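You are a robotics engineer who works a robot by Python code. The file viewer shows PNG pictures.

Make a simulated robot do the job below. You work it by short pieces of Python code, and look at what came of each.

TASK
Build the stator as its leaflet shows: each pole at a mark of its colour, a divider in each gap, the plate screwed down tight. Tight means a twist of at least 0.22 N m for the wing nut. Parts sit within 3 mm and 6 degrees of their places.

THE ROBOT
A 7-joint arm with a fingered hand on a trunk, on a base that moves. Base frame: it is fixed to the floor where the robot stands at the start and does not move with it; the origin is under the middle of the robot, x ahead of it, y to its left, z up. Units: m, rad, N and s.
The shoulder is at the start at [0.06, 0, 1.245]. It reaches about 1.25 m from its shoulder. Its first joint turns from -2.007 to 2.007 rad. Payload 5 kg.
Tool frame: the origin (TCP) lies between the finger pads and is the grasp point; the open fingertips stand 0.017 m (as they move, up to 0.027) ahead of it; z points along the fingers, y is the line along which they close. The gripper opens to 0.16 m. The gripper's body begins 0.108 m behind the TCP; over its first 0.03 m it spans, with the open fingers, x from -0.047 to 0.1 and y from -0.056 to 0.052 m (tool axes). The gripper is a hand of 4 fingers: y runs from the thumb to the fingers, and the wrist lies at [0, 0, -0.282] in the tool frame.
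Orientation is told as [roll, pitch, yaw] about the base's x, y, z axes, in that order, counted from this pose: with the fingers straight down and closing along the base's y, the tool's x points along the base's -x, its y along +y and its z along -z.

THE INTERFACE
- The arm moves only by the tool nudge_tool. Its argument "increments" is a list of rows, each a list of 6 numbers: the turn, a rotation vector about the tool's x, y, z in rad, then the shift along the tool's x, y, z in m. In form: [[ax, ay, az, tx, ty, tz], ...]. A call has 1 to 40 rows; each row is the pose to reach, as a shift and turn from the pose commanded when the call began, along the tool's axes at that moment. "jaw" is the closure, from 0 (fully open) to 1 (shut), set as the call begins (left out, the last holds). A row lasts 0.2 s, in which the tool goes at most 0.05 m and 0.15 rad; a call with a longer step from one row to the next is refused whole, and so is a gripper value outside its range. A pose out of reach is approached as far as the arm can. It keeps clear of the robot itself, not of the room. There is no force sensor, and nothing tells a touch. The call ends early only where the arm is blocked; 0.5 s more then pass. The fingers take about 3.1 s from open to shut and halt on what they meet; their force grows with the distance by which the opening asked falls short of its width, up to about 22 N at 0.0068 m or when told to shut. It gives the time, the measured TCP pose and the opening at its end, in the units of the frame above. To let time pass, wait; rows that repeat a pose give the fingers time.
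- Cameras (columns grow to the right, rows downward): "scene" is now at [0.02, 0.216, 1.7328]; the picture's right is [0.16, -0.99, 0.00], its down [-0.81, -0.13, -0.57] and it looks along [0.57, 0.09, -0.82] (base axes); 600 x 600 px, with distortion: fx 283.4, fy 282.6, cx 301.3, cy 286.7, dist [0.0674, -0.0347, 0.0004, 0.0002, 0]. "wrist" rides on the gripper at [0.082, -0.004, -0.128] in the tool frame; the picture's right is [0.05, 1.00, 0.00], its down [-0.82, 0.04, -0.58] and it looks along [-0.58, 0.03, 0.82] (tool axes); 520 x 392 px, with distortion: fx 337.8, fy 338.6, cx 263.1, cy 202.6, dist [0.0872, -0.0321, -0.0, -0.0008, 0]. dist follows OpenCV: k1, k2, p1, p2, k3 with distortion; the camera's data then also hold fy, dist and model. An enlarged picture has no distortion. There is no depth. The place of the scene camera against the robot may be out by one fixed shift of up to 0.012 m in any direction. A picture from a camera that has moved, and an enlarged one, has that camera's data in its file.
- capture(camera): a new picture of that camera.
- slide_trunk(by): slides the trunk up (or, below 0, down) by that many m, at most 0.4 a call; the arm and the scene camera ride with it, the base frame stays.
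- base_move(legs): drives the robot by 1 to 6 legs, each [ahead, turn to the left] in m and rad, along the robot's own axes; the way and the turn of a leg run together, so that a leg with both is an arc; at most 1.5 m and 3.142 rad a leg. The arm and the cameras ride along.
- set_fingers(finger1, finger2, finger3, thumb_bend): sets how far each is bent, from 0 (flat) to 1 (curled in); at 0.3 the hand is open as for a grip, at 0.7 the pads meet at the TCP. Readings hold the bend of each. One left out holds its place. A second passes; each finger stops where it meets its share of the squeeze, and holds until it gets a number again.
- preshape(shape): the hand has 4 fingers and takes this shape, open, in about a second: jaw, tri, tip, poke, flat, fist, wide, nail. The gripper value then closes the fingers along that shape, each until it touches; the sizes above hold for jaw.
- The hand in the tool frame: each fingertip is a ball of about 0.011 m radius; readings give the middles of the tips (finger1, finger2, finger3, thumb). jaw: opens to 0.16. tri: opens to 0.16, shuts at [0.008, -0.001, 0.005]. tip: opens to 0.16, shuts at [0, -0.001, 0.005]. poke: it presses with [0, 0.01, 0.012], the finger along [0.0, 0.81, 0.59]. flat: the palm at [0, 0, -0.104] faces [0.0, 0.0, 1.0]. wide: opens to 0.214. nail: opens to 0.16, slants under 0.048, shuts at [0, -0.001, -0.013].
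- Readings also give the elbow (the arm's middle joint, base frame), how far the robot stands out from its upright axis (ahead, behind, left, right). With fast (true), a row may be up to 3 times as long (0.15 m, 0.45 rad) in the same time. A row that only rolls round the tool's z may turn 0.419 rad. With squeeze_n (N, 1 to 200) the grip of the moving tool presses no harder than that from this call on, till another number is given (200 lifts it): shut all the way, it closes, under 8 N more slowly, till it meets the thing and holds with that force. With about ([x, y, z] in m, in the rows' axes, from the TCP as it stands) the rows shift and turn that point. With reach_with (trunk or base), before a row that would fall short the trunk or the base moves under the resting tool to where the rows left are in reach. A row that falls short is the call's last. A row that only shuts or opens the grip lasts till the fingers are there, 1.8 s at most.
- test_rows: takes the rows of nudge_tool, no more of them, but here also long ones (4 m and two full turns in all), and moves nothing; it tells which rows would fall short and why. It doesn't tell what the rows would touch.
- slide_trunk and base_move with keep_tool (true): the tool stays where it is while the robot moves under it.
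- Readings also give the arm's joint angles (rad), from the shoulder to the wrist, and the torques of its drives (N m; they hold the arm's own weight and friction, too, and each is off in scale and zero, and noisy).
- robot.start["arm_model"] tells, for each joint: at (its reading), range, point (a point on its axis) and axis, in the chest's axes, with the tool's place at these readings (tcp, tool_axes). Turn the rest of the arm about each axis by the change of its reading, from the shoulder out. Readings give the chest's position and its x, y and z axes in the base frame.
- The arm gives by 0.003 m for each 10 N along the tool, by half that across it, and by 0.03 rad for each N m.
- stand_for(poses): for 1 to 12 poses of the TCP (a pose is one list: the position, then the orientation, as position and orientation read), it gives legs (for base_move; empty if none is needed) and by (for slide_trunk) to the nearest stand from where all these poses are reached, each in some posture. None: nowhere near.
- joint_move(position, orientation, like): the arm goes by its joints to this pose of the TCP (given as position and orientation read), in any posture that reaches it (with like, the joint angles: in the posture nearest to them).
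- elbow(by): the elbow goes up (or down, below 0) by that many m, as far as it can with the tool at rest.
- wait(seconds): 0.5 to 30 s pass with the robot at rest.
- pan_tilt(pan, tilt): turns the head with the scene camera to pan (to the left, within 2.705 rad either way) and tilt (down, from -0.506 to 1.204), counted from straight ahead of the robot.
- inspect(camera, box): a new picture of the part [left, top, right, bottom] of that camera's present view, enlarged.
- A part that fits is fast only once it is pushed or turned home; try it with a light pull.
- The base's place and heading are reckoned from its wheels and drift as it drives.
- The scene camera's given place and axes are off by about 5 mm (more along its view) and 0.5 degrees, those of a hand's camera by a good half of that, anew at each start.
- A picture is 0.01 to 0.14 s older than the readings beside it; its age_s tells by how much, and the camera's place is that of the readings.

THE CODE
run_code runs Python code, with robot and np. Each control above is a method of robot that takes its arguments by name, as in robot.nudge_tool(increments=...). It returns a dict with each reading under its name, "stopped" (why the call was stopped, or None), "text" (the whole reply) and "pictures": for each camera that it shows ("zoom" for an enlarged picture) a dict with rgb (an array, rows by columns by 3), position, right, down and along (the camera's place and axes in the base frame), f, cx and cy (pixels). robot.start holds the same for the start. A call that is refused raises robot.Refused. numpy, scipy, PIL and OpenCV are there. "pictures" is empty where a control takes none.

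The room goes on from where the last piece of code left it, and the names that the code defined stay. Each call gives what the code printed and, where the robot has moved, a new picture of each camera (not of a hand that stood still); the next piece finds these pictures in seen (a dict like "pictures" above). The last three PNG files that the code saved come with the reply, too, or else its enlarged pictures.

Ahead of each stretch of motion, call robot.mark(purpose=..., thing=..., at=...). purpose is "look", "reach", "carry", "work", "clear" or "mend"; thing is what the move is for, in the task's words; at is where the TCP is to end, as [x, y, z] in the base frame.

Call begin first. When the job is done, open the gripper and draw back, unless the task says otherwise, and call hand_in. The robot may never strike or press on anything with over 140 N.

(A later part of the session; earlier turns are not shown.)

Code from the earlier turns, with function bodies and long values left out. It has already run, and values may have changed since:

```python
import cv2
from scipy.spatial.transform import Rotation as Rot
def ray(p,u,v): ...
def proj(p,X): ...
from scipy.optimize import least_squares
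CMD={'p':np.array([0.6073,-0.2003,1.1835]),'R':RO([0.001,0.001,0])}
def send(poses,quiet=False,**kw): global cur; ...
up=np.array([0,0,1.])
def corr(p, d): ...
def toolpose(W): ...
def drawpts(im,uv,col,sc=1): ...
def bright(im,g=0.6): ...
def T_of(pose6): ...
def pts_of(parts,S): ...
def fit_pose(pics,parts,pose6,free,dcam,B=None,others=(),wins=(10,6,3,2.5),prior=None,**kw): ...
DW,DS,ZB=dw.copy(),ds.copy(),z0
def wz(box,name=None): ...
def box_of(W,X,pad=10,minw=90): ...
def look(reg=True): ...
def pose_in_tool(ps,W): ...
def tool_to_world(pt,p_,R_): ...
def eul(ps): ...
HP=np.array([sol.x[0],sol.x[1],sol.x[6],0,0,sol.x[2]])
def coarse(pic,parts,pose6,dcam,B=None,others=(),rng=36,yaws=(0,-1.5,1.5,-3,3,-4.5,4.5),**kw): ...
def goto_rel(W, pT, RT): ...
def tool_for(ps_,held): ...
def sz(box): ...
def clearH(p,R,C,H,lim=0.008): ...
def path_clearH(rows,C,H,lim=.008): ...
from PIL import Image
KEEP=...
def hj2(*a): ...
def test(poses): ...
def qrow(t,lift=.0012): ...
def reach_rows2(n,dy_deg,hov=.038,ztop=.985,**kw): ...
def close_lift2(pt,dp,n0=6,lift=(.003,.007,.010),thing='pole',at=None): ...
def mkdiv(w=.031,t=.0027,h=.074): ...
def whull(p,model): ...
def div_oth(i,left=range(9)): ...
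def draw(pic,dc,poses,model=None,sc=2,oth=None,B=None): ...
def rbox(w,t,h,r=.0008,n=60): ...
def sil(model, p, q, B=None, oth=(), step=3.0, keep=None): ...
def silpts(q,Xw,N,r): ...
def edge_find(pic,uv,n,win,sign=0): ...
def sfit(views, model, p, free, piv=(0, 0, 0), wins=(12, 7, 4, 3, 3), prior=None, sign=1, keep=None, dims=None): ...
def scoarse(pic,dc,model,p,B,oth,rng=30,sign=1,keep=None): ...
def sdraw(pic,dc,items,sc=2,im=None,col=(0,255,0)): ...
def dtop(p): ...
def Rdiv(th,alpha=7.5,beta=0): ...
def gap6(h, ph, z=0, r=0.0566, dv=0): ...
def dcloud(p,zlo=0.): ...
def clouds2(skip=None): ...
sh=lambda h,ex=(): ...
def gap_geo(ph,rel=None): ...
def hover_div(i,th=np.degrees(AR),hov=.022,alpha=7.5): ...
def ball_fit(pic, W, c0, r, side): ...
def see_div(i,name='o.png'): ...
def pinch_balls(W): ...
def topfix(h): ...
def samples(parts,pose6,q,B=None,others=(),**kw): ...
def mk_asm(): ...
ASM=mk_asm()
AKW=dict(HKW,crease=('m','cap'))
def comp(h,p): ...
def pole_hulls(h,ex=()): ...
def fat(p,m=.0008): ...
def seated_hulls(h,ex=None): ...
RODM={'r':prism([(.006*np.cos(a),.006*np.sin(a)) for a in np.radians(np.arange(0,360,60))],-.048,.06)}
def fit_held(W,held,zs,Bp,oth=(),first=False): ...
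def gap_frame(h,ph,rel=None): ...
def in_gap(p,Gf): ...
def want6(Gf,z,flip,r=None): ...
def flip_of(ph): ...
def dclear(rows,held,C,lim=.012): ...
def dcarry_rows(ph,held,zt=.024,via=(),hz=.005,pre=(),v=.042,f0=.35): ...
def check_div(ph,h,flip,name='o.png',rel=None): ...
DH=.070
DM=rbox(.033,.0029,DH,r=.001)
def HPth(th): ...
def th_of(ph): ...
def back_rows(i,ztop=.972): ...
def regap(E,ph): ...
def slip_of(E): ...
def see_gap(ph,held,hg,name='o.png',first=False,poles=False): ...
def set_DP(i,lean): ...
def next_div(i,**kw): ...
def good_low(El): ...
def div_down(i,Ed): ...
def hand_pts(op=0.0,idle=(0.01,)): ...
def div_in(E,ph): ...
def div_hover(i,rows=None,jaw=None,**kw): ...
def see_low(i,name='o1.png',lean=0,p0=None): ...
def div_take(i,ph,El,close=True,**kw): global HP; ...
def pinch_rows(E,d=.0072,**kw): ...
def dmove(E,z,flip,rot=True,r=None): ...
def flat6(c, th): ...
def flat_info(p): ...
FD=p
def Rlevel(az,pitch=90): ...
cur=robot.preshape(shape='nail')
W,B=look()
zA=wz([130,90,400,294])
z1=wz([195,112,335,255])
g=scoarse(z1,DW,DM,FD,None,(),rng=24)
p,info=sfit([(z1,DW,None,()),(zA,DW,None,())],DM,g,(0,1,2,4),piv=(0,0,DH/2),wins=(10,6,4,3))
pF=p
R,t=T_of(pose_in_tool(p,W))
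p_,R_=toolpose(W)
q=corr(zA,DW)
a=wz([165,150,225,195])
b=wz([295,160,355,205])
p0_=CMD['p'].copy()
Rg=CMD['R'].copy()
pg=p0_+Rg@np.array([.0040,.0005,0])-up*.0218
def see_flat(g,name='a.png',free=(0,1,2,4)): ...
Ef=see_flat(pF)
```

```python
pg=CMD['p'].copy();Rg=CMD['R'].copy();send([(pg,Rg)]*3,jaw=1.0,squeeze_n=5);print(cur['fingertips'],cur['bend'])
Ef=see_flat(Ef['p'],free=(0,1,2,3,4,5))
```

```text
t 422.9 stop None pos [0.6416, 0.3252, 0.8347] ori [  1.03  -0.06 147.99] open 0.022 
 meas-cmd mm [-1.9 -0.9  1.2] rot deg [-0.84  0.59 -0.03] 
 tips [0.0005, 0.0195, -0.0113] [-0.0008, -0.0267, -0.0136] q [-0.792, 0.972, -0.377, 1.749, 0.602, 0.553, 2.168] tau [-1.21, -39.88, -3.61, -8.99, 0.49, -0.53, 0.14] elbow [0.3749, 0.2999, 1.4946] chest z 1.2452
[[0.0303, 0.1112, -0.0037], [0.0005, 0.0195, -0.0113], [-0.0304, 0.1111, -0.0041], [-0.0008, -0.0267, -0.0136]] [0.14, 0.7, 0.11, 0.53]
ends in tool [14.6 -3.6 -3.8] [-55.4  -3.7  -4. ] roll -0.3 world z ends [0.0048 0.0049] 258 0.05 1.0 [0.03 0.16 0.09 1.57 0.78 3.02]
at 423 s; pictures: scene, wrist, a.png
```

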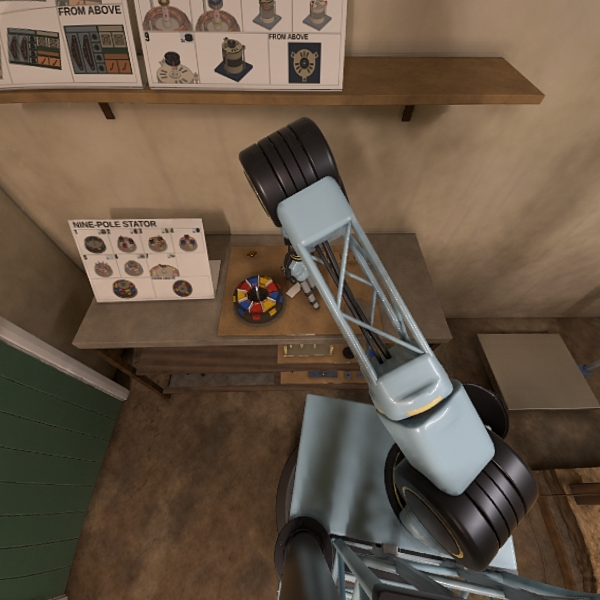

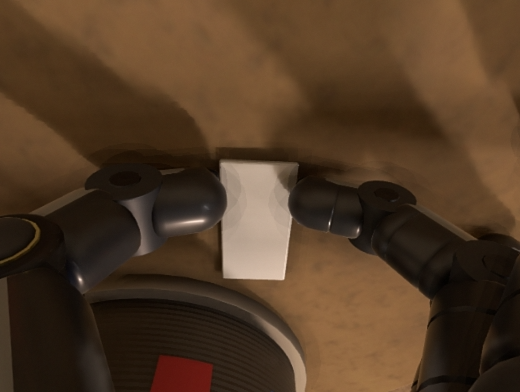

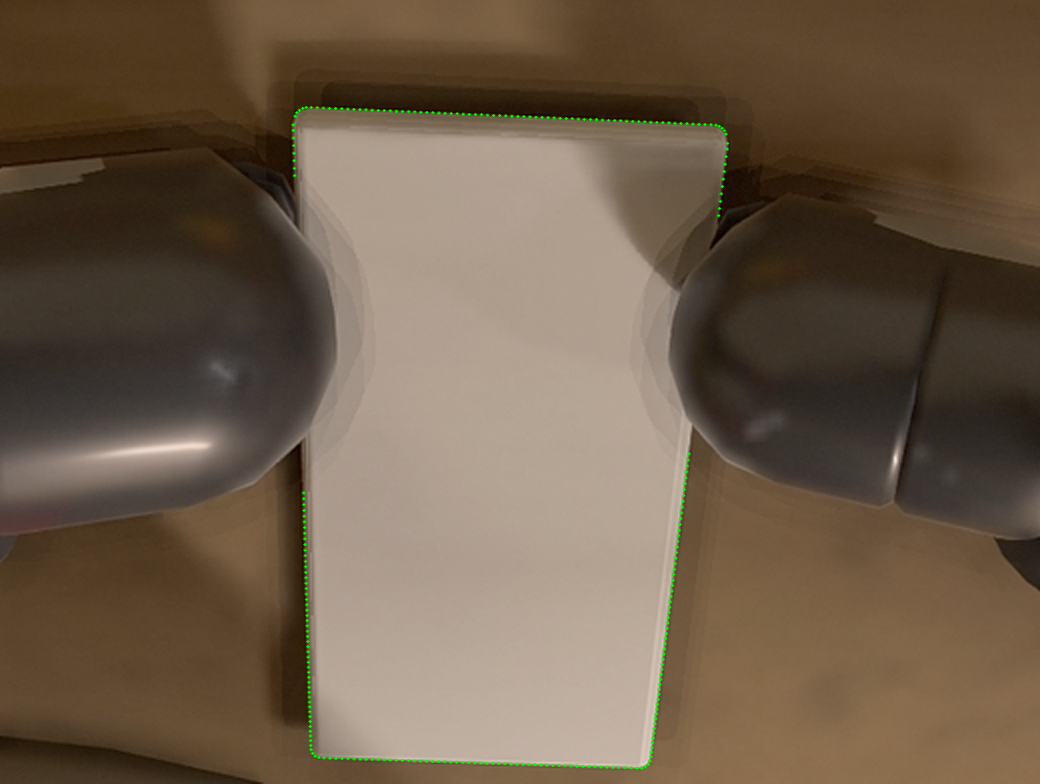

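```python
send([(pg+up*d,Rg) for d in(.004,.010,.018,.024)]);print(cur['fingertips'],cur['bend'])
g=tool_to_world(Ef['held'],*toolpose(look(False)[0]));Ef=see_flat(g,free=(0,1,2,3,4,5))
```

```text
t 424.2 stop None pos [0.6413, 0.3267, 0.8566] ori [  0.17   0.   147.99] open 0.0221 
 meas-cmd mm [-2.2  0.6 -0.9] rot deg [-0.15  0.09 -0.03] 
 tips [0.0005, 0.0195, -0.0113] [-0.0008, -0.0267, -0.0136] q [-0.798, 0.932, -0.384, 1.768, 0.599, 0.56, 2.164] tau [0.36, -40.84, -3.85, -9.32, -0.17, 0.27, 0.08] elbow [0.3672, 0.292, 1.5099] chest z 1.2452
[[0.03, 0.1033, 0.0012], [0.0005, 0.0195, -0.0113], [-0.0304, 0.1111, -0.0041], [-0.0008, -0.0267, -0.0136]] [0.2, 0.7, 0.12, 0.53]
ends in tool [14.4 -3.6 -3.5] [-55.6  -3.7  -3.8] roll 0.0 world z ends [0.026  0.0263] 220 0.1 1.0 [0.04 0.23 0.14 2.18 1.06 3.22]
at 424 s; pictures: scene, wrist, a.png
```

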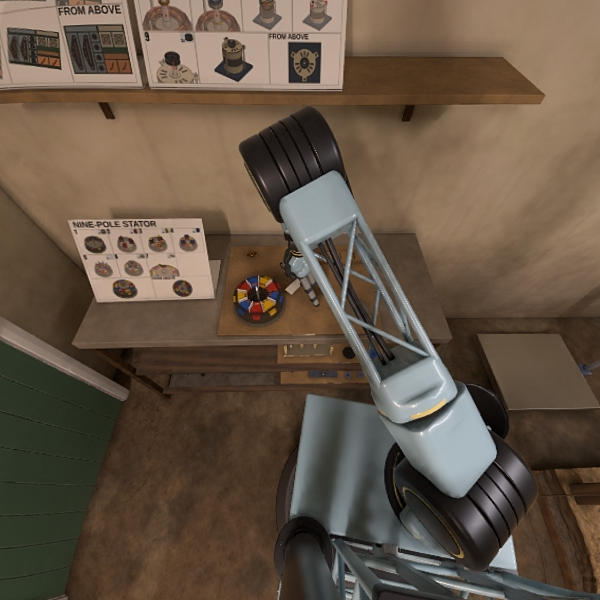

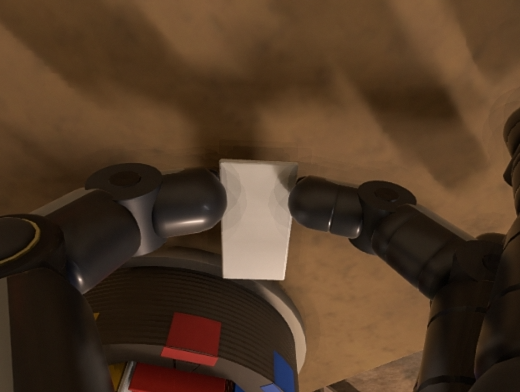

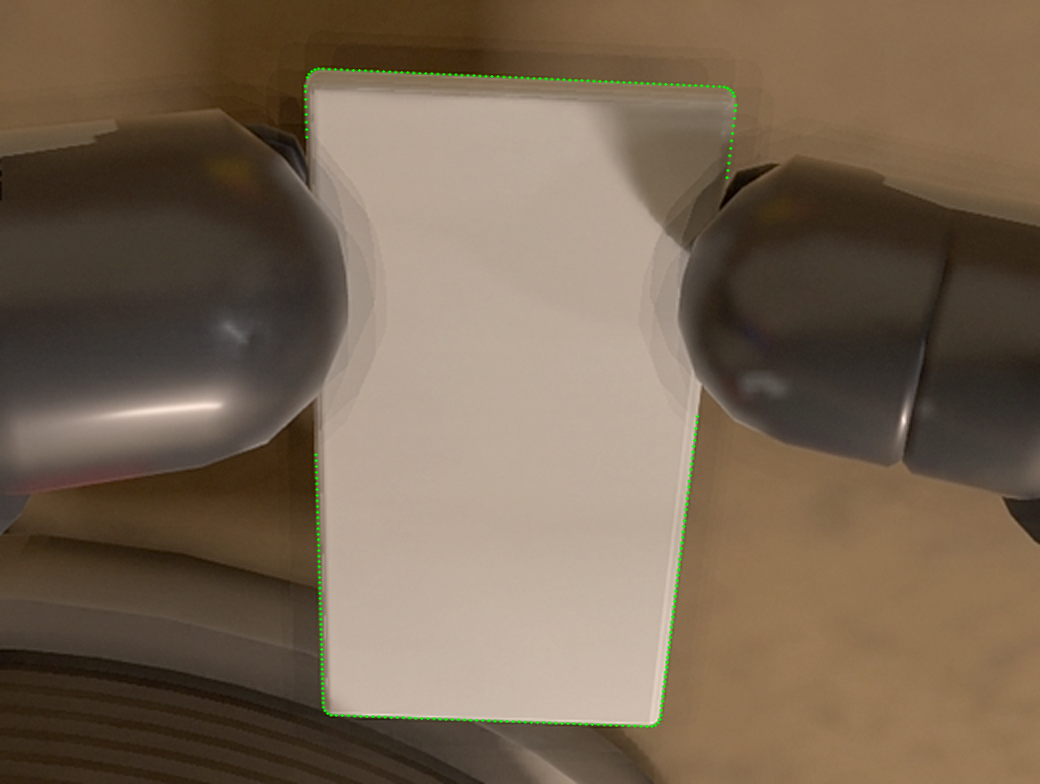

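```python
W=Ef['W'];zK=wz([60,145,240,281]);zK2=wz([0,150,150,330]);Image.fromarray(cv2.resize(bright(zK['rgb'],.5),None,fx=3,fy=3,interpolation=cv2.INTER_CUBIC)).save('a.png')
Image.fromarray(cv2.resize(bright(KEEP['D0hover']['z'][1]['rgb'],.5),None,fx=3,fy=3,interpolation=cv2.INTER_CUBIC)).save('b.png')
```

```text
at 424 s; pictures: a.png, b.png
```

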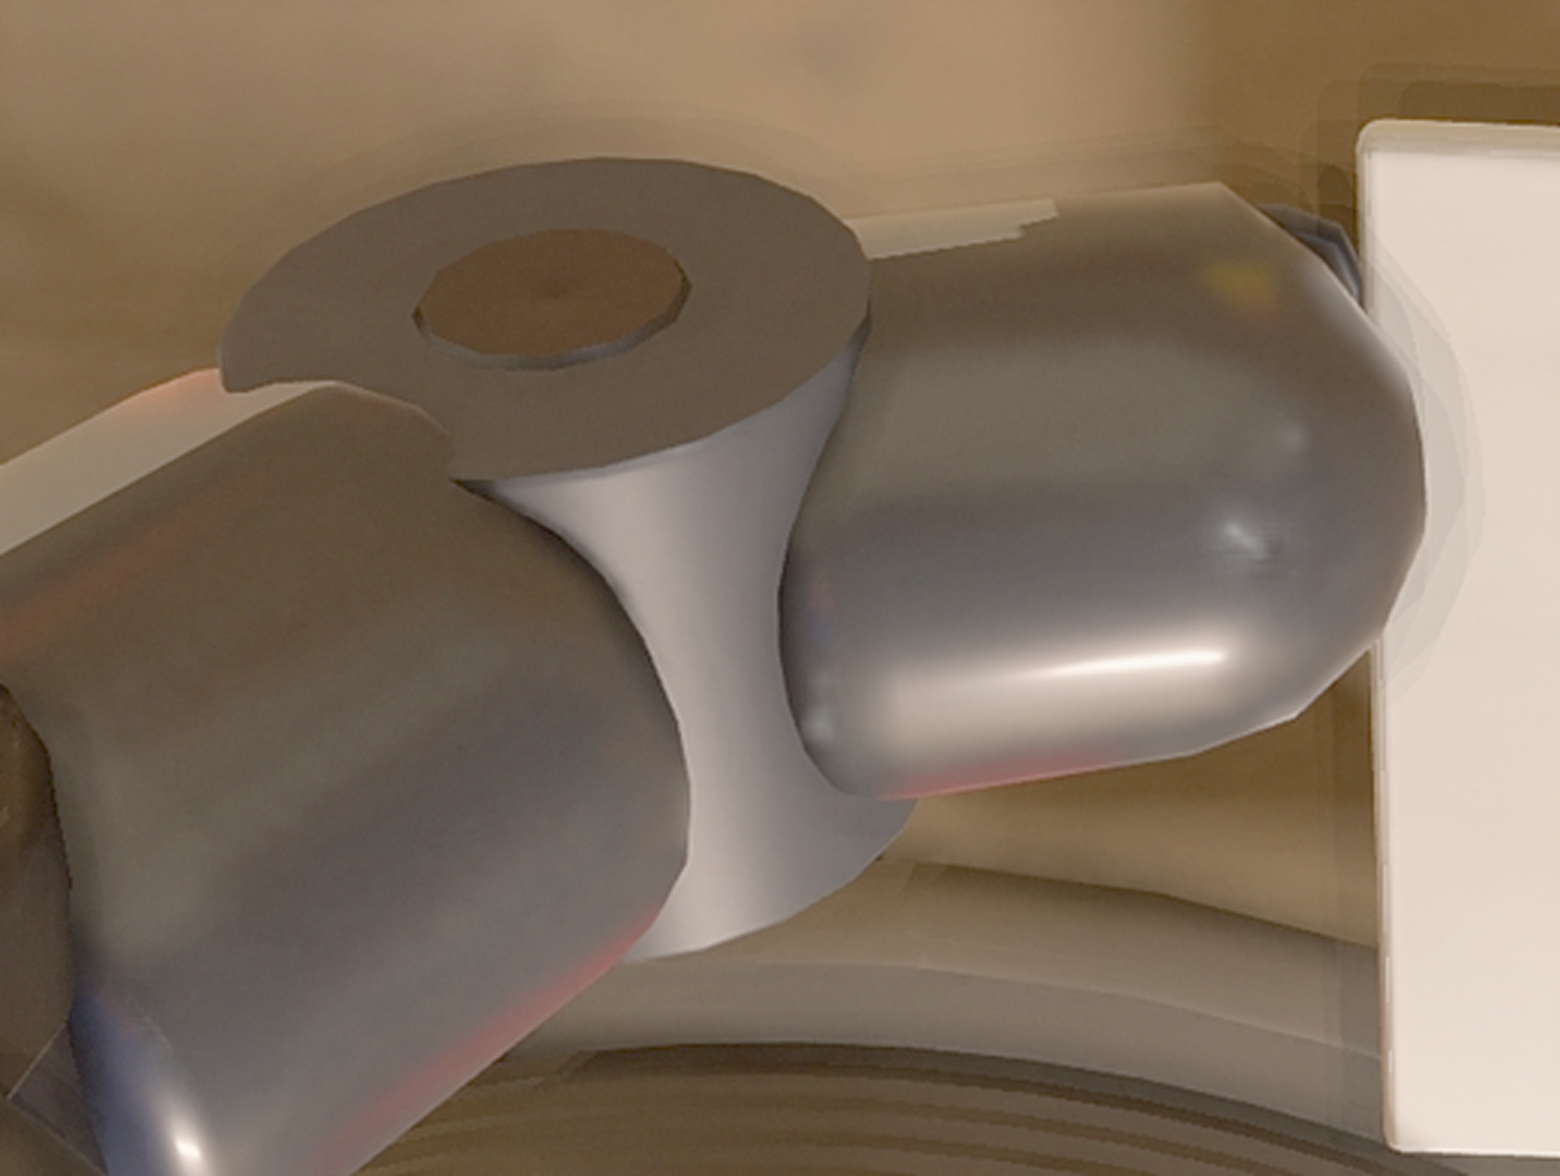

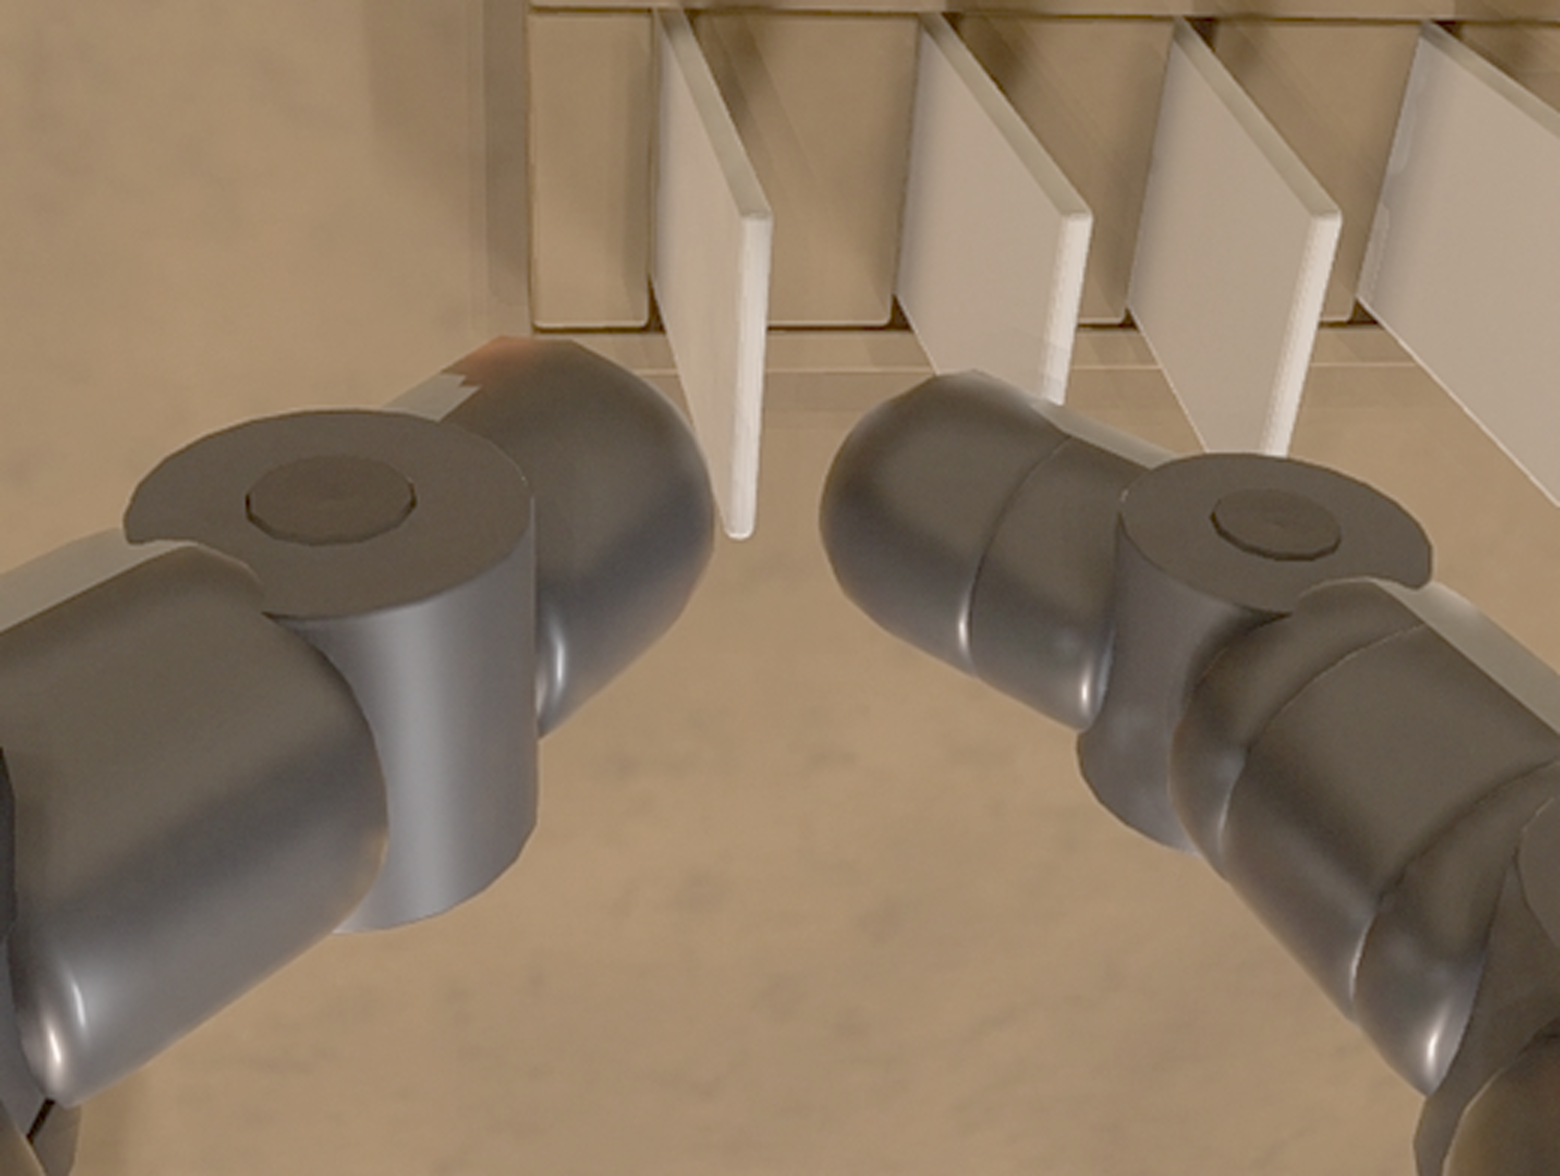

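```python
def cyl_fit(pic,W,top,bot,sc=3):
    p_,R_=toolpose(W);q=corr(pic,DW);o=R_.T@(q['position']-p_)
    Dn=lambda P:np.array([R_.T@np.ravel(ray(q,(u+.5)/sc-.5,(v+.5)/sc-.5)[1]) for u,v in P]);A,B_=Dn(top),Dn(bot)
    def f(x):
        out=[]
        for D,s_ in((A,1),(B_,-1)):
            P=o+D*((s_*x[3]-o[0])/D[:,0])[:,None];out.append(np.hypot(P[:,1]-x[0],P[:,2]-x[1])-x[2])
        return np.concatenate(out)*1000
    s=least_squares(f,[-.05,-.02,.012,.012],x_scale=.001);return np.round(s.x*1000,1),np.round(s.fun,2)
print(cyl_fit(zK,W,[(600,157),(420,195),(245,295),(220,360),(760,178),(860,240),(870,300),(790,395),(700,440),(590,470),(470,482)],[(625,962),(700,950),(790,915),(860,870),(915,805)]))
k=KEEP['D0hover'];print(cyl_fit(k['z'][1],k['W'],[(340,408),(200,440),(127,510),(450,425),(528,480),(500,565),(420,600),(320,617)],[(340,932),(400,925),(470,895),(520,858),(538,820)]),k['tips'])
print(np.round(Ef['held'],4))
```

```text
(array([-52.6, -20.6,  13.1,  13.1]), array([ 0.26, -0.36,  0.07,  0.06, -0.03,  0.11,  0.07, -0.01, -0.03,
       -0.05,  0.01,  0.05,  0.11, -0.03, -0.08, -0.16]))
(array([-30.7, -16.8,  13.1,  13. ]), array([ 0.17, -0.05, -0.01, -0.17,  0.01,  0.26, -0.14, -0.03,  0.11,
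        0.08, -0.26,  0.06, -0.02])) [[0.0299, 0.1219, -0.0129], [0.0003, 0.0135, 0.0062], [-0.0301, 0.123, -0.0138], [-0.0006, -0.0174, 0.0041]]
[-0.0556 -0.0037 -0.0038 -1.2062  1.2048 -1.2113]
at 424 s; pictures: none, as the robot has not moved
```

```python
import inspect as _i
W,B=look(False);S=robot.capture(camera='scene')['pictures']['scene']
Image.fromarray(cv2.resize(W['rgb'],None,fx=2,fy=2,interpolation=cv2.INTER_CUBIC)).save('a.png')
Image.fromarray(cv2.resize(S['rgb'],None,fx=2,fy=2,interpolation=cv2.INTER_CUBIC)).save('b.png')
print(cur['text'])
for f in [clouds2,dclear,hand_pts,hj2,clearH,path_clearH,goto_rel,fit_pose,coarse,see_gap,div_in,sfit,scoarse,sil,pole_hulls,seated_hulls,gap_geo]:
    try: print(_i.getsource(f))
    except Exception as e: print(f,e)
```

```text
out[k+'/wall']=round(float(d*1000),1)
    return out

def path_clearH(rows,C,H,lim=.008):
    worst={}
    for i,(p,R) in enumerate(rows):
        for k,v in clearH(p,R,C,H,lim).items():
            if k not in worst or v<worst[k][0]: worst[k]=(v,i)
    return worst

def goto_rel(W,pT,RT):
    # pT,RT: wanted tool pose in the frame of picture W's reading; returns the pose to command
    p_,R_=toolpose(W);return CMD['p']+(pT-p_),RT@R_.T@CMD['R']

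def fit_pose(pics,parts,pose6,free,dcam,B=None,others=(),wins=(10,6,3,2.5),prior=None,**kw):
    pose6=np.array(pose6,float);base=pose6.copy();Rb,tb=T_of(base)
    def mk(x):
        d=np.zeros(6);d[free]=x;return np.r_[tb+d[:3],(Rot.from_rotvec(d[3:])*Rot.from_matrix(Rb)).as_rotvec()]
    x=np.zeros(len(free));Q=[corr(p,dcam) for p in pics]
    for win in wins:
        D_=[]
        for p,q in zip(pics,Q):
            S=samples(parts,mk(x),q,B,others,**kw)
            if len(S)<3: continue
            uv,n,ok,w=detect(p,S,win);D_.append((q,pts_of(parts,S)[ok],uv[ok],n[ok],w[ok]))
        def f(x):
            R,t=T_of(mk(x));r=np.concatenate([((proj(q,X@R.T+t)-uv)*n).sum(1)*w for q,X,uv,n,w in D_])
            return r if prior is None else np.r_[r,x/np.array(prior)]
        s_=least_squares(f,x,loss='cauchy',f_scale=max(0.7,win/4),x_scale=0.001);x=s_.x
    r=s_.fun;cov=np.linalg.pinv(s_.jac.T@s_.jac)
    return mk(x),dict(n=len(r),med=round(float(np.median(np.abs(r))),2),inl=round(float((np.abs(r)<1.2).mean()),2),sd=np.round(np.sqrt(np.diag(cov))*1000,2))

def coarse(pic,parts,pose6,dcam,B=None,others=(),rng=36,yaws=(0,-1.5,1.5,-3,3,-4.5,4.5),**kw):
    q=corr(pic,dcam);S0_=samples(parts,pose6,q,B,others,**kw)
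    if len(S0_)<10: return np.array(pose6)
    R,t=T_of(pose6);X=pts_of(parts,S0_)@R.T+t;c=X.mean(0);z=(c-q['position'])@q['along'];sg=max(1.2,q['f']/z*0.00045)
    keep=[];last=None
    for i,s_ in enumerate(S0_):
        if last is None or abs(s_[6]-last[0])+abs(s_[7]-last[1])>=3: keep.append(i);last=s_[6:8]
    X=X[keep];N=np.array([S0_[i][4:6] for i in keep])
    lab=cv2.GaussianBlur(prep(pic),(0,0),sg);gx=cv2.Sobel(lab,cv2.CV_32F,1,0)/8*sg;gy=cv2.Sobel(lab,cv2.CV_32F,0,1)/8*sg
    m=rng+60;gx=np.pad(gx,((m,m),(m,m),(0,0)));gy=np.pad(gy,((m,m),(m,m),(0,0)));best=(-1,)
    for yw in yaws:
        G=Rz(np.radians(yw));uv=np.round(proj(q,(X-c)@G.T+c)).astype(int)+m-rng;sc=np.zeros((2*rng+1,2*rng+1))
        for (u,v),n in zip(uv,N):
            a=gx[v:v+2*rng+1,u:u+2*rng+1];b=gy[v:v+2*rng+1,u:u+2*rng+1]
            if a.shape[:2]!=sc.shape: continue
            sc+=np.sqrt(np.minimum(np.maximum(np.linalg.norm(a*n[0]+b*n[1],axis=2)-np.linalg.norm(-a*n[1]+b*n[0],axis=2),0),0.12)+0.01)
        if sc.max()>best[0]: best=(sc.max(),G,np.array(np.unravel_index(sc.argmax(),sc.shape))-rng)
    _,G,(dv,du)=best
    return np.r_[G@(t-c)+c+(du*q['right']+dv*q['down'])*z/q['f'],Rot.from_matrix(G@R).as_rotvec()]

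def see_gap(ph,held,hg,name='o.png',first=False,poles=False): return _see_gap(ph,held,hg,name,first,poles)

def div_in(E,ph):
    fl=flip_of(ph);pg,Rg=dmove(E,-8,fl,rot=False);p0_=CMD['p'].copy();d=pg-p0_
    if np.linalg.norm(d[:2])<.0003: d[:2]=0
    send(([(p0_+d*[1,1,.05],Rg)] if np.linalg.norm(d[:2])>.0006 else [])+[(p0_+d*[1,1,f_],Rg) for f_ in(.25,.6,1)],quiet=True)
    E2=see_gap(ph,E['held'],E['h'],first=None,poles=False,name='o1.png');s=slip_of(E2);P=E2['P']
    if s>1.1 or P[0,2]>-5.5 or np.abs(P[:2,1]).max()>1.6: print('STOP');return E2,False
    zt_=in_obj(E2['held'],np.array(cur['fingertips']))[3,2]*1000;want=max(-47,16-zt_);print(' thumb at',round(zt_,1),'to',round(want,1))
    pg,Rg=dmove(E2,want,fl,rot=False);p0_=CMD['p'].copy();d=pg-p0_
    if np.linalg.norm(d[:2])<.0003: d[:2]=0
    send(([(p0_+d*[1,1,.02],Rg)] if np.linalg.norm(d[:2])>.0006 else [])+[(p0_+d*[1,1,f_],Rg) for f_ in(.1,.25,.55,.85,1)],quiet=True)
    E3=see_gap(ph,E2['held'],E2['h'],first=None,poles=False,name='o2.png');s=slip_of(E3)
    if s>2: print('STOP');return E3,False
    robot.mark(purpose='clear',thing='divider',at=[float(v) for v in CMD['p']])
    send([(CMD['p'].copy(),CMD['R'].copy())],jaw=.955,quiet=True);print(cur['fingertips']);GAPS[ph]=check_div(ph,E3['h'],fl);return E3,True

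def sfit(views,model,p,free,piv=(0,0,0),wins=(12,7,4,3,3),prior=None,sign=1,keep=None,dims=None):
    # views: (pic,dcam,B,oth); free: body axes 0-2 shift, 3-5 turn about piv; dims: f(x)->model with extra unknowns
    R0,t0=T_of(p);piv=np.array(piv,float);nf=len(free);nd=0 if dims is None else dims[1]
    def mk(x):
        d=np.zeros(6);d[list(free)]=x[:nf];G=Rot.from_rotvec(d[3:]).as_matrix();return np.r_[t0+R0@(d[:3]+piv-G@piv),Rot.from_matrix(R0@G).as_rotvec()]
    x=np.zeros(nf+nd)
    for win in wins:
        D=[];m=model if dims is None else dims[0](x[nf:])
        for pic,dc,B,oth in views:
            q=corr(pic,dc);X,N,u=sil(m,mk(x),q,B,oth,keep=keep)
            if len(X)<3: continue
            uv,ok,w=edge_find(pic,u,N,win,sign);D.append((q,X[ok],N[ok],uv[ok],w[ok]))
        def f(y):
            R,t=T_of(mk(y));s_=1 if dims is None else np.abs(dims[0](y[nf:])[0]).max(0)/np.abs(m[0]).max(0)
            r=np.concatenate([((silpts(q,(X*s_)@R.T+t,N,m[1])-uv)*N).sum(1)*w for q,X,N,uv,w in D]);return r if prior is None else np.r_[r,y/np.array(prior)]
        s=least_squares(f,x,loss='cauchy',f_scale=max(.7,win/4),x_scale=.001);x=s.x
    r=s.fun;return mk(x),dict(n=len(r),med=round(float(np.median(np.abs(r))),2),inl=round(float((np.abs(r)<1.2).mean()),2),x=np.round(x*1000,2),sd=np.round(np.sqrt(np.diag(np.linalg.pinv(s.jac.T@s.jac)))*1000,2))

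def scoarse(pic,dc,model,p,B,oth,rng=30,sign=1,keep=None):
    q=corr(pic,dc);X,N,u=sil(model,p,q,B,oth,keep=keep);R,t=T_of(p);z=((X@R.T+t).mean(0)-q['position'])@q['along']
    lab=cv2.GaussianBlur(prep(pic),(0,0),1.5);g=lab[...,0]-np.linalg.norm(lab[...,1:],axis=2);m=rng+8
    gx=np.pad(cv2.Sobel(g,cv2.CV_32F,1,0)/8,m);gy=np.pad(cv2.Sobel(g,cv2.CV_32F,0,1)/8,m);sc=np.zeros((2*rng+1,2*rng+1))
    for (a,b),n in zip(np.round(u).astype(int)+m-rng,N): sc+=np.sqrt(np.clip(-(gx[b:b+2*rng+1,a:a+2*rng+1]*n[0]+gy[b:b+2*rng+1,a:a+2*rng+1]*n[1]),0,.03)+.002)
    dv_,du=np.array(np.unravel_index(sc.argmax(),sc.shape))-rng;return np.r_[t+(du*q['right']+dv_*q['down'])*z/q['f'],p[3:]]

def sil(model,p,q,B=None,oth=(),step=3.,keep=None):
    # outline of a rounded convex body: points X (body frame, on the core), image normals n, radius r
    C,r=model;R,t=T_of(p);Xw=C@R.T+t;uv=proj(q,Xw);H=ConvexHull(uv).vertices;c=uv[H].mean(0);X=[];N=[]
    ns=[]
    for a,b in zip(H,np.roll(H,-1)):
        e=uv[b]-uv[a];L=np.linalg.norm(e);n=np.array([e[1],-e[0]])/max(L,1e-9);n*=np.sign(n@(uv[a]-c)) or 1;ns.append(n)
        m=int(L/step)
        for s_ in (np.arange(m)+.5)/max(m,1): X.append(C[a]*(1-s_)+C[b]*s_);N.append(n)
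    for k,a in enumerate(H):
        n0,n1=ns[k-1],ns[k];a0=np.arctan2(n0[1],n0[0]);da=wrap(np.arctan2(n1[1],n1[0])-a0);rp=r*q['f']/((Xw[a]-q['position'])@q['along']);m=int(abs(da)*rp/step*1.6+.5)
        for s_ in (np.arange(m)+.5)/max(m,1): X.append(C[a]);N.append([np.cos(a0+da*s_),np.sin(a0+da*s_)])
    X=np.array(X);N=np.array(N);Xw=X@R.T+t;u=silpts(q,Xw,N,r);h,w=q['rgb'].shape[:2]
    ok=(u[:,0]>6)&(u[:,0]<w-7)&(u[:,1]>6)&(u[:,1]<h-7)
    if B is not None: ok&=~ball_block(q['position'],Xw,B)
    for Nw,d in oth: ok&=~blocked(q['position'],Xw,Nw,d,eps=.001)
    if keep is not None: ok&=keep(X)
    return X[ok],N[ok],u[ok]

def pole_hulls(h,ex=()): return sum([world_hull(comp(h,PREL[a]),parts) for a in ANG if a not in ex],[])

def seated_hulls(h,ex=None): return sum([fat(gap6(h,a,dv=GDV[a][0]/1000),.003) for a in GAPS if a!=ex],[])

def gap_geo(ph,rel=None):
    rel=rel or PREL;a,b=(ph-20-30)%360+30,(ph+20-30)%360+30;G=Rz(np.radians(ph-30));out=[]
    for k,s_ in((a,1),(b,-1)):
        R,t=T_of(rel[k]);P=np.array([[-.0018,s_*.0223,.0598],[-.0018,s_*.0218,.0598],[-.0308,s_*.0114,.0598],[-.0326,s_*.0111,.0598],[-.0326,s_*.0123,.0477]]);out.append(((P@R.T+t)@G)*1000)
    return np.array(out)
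at 424 s; pictures: a.png, b.png
```

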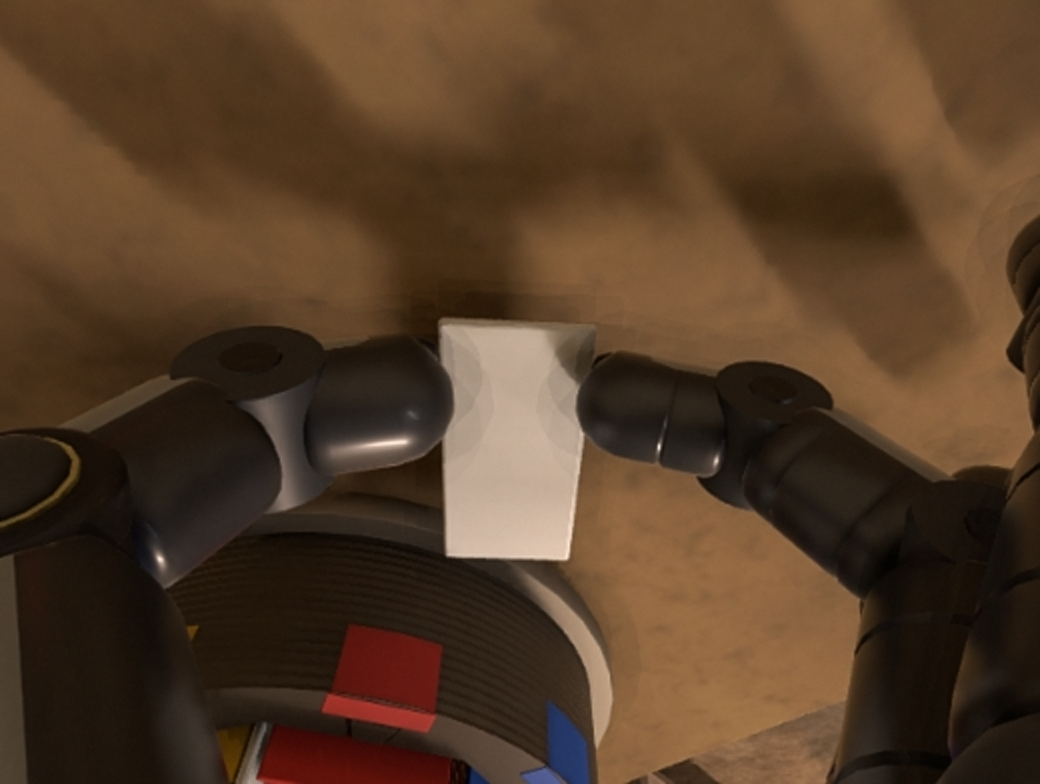

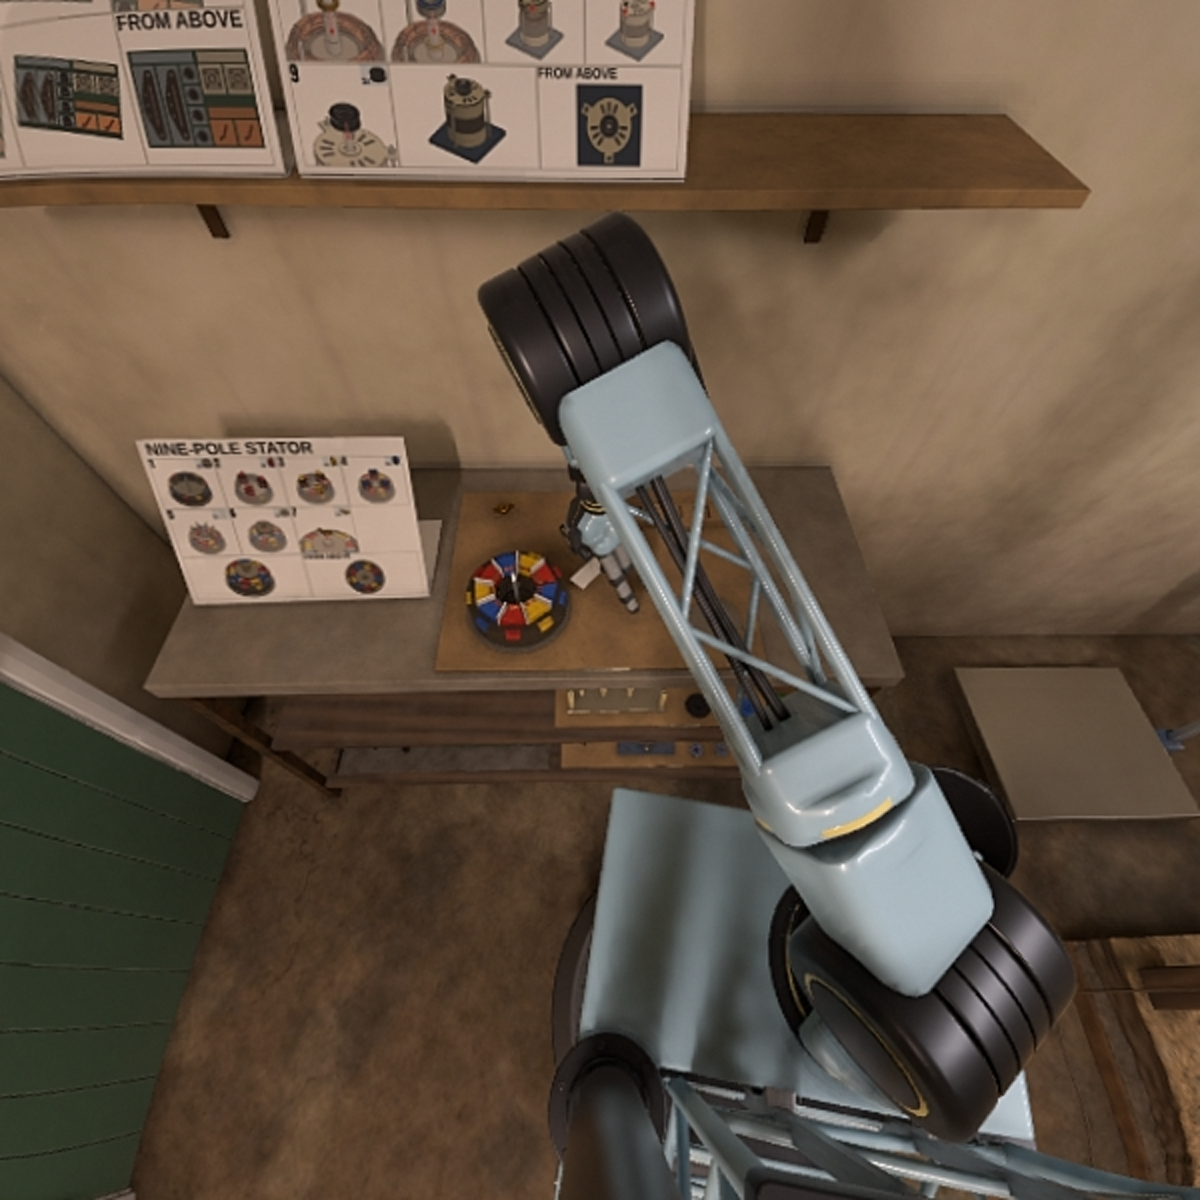

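```python
def smooth_keys(X,steps,width=2.5):
    # X: key vectors; steps: allowed change per row for groups of columns
    X=np.array(X,float);T=[0.]
    for a,b in zip(X[:-1],X[1:]): T.append(T[-1]+max(steps(a,b),1e-3))
    n=int(np.ceil(T[-1]+width));T=np.array(T)*(n-width)/T[-1];out=[]
    for i in range(1,n+1):
        ts=np.linspace(i-width,i,21);out.append(np.array([np.interp(ts,T,X[:,j]).mean() for j in range(X.shape[1])]))
    return out
Gf=gap_frame(HP,290)
for fl in(0,1):
    pT,RT=tool_for(want6(Gf,.018,fl),Ef['held']);print(fl,pT,RT.round(3).tolist())
FL=int(np.argmax([tool_for(want6(Gf,.018,fl),Ef['held'])[1][0,2] for fl in(0,1)]));pT,RT=tool_for(want6(Gf,.018,FL),Ef['held'])
azT=np.degrees(np.arctan2(RT[1,2],RT[0,2]));print(FL,azT,np.degrees(Rot.from_matrix(RT@Rlevel(azT).T).as_rotvec()),np.degrees(Rot.from_matrix(CMD['R']@Rlevel(-32,0).T).as_rotvec()))
K=[[*CMD['p'],-32,0],[.645,.324,.925,-31,3],[.625,.338,.972,-15,30],[.592,.365,.988,5,60],[pT[0]+.004,pT[1]-.006,.986,azT,86],[*pT,azT,90]]
st=lambda a,b:max(np.linalg.norm(b[:3]-a[:3])/.022,np.radians(np.linalg.norm(b[3:]-a[3:]))/.1)
rows=[(x[:3],Rlevel(x[3],x[4])) for x in smooth_keys(K,st,3)];print(len(rows));print(test(rows))
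C=clouds2();print(dclear([(CMD['p'],CMD['R'])]+rows,Ef['held'],C,.02))
W,B=look(False);p_,R_=toolpose(W);Bt=np.c_[(B[:,:3]-p_)@R_,B[:,3]]
HN={n:(Bt[i*24:(i+1)*24,:3],r) for i,(n,r) in enumerate((('thumb',.017),('f1',.016),('f2',.016),('f3',.016)))}
HN['body']=(np.array([[x,y,z] for x in(-.047,0,.05,.1) for y in(-.056,0,.052) for z in(-.108,-.138,-.167)]),.003)
print(path_clearH(rows,C,HN,.03))
```

```text
0 [0.5556 0.4053 0.9769] [[0.005, -0.332, -0.943], [0.001, 0.943, -0.332], [1.0, 0.001, 0.005]]
1 [0.5647 0.4007 0.9769] [[-0.005, 0.332, 0.943], [-0.001, -0.943, 0.332], [1.0, 0.001, 0.005]]
1 19.374372672728217 [ 0.0519 -0.2828 -0.0001] [-0.     -0.      0.0237]
24
every row is in reach
{'hous': (np.float64(19.2), 0), 'poles': (np.float64(17.8), 24)}
{'thumb/rod': (18.5, 23)}
at 424 s; pictures: scene, wrist
```

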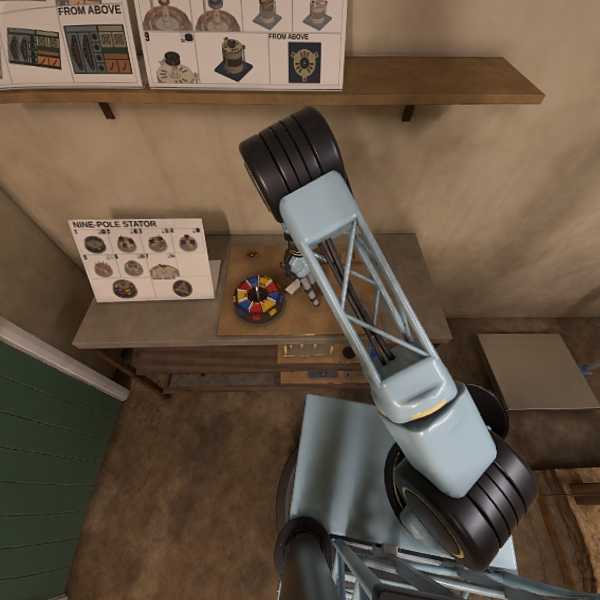

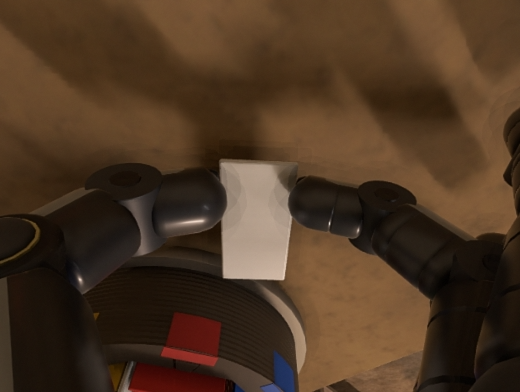

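```python
robot.mark(purpose='mend',thing='divider',at=[float(v) for v in pT])
r=send(rows)
W,B=look();Image.fromarray(cv2.resize(W['rgb'],None,fx=2,fy=2,interpolation=cv2.INTER_CUBIC)).save('a.png')
S=robot.capture(camera='scene')['pictures']['scene'];zs=sz([215,250,335,350]);Image.fromarray(zs['rgb']).save('b.png')
```

```text
t 430.2 stop None pos [0.5663, 0.401, 0.9755] ori [-63.94  89.95 135.5 ] open 0.0221 
 meas-cmd mm [ 1.6  0.3 -1.4] rot deg [0.03 0.03 0.07] 
 tips [0.0005, 0.0195, -0.0113] [-0.0008, -0.0267, -0.0136] q [-1.665, 1.377, -0.695, 2.297, 0.86, -1.232, 2.32] tau [-1.38, -32.43, -11.35, 2.36, 1.18, -1.64, -0.12] elbow [0.0424, 0.4965, 1.3098] chest z 1.2459
at 430 s; pictures: scene, wrist, a.png, b.png
```

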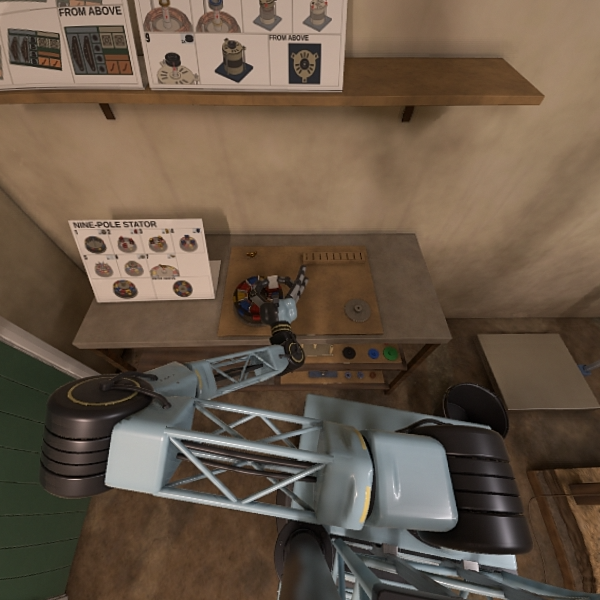

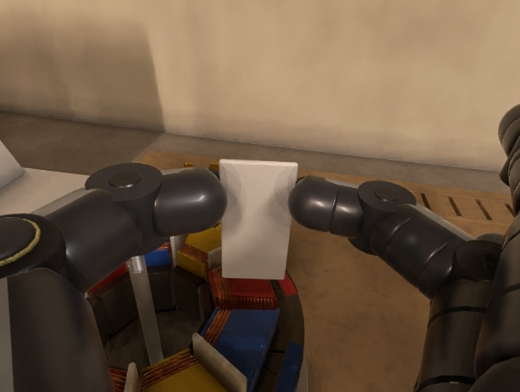

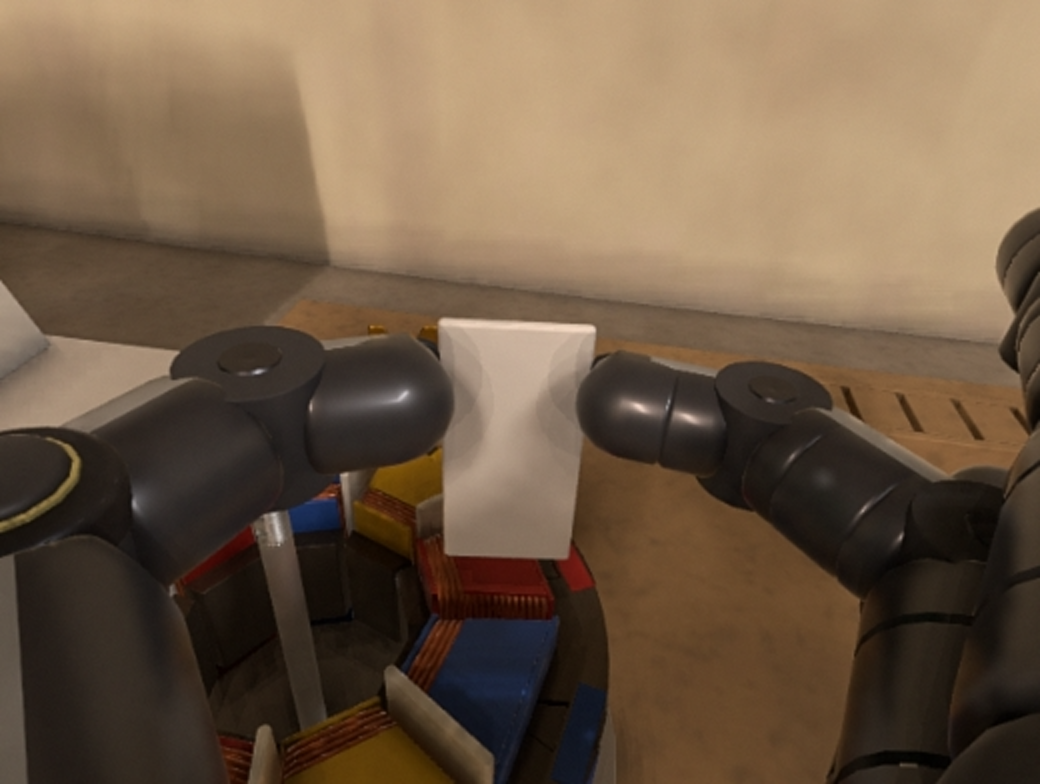

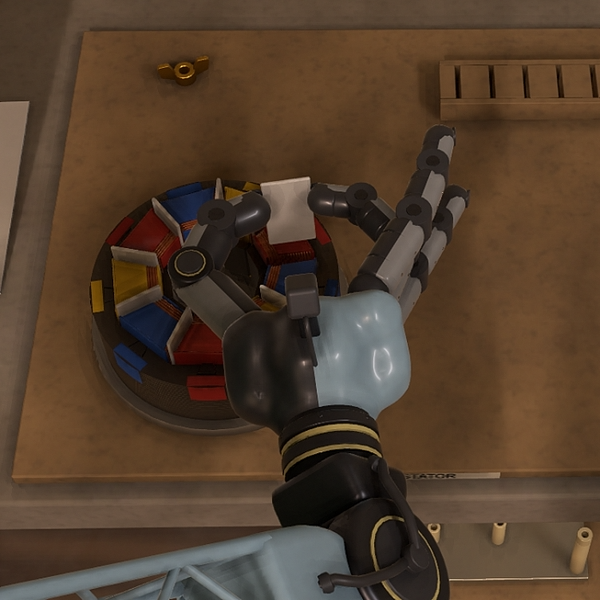

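```python
def nail_balls(W):
    p_,R_=toolpose(W);t=np.array(cur['fingertips']);Bn=[]
    for c,r,d in((t[1],.0125,np.array([0,.026,-.01])),(t[3],.0145,np.array([0,-.026,-.008]))):
        Bn+=[[*(p_+R_@(c*[0,1,1]+d*s_)),r+.002*s_] for s_ in np.linspace(0,1,6)]+[[*(p_+R_@(c*[0,1,1]+[0,-np.sign(c[1])*.004,.011])),.007]]
    return np.array(Bn)
def see_lvl(held,hg,name='a.png',free=(0,1,2,3,4,5),hfree=[0,1,2,5],bx=[90,205,335,390]):
    W,B=look(False);Bn=nail_balls(W);g=tool_to_world(held,*toolpose(W));R,t=T_of(g)
    X=np.array([[x,0,z] for x in(-.02,.02) for z in(0,DH)])@R.T+t;z1=wz(box_of(W,X,pad=12));z0=wz(bx);z2=wz([190,260,310,350])
    Gf=gap_frame(hg,290);under=in_gap(g,Gf)[0,2]/1000
    p,inf=sfit([(z1,DW,Bn,())],DM,g,free,piv=(0,0,DH-.014),wins=(8,5,3,3),keep=lambda X:X[:,2]>-under+.002,prior=[{0:.002,1:.001,2:.002,3:.03,4:.03,5:.03}[k] for k in free])
    Ba=np.vstack([B,Bn]);O=lambda h:fat(p,.002)+seated_hulls(h,290)+whull(h,RODM)+pole_hulls(h)
    g0=coarse(z0,ASM,hg,DW,Ba,O(hg),rng=20,yaws=(0,-1,1),**AKW)
    h,i1=fit_pose([z0,z2],ASM,g0,hfree,DW,Ba,O(g0),wins=(8,5,3,2),**AKW)
    Gf=gap_frame(h,290);P=in_gap(p,Gf);P0=in_gap(g,Gf)
    print('housing',np.round(h[:3],4),np.round(eul(h),2),i1,'gap',np.round(Gf['w'],1))
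    print(' divider',inf['n'],inf['med'],inf['x'],inf['sd'],'\n outer',np.round(P[0],1),'inner',np.round(P[1],1),'top',np.round(P[2],1),'| as held',np.round(P0,1).tolist())
    ims=[]
    for z in(z0,z2):
        q=corr(z,DW);im=cv2.resize(bright(z['rgb'],.7),None,fx=2,fy=2,interpolation=cv2.INTER_CUBIC)
        drawpts(im,proj(q,pts_of(ASM,samples(ASM,h,q,Ba,O(h),**AKW))@T_of(h)[0].T+h[:3]),(0,255,255),2);ims.append(sdraw(z,DW,[(DM,p,Bn,())],im=im))
    Image.fromarray(ims[0]).save(name);Image.fromarray(ims[1]).save('b.png')
    return dict(W=W,B=Ba,p=p,h=h,G=Gf,P=P,P0=P0,held=pose_in_tool(p,W),z=(z0,z1,z2))
E9=see_lvl(Ef['held'],HP);print(E9['held'],Ef['held'])
Image.fromarray(cv2.resize(bright(E9['z'][2]['rgb'],.6),None,fx=2,fy=2,interpolation=cv2.INTER_CUBIC)).save('c.png')
```

```text
housing [0.5388 0.4597 0.8889] [ 0.    0.   30.06] {'n': 84, 'med': 0.1, 'inl': 1.0, 'sd': array([0.43, 0.06, 0.53, 1.38])} gap [4.9 5.9 6.7 6.1 3.8]
 divider 256 0.09 [ 0.12  0.19  0.07 -7.63  0.37 -2.67] [0.03 0.17 0.1  1.63 0.81 3.05] 
 outer [74.9  2.6 18.1] inner [41.9  2.5 18.2] top [58.6  2.3 88.1] | as held [[75.0, 2.4, 18.0], [42.0, 2.2, 18.1], [58.7, 2.6, 88.1]]
[-0.0556 -0.0038 -0.0036 -1.2136  1.2094 -1.2099] [-0.0556 -0.0037 -0.0038 -1.2062  1.2048 -1.2113]
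at 430 s; pictures: a.png, b.png, c.png
```

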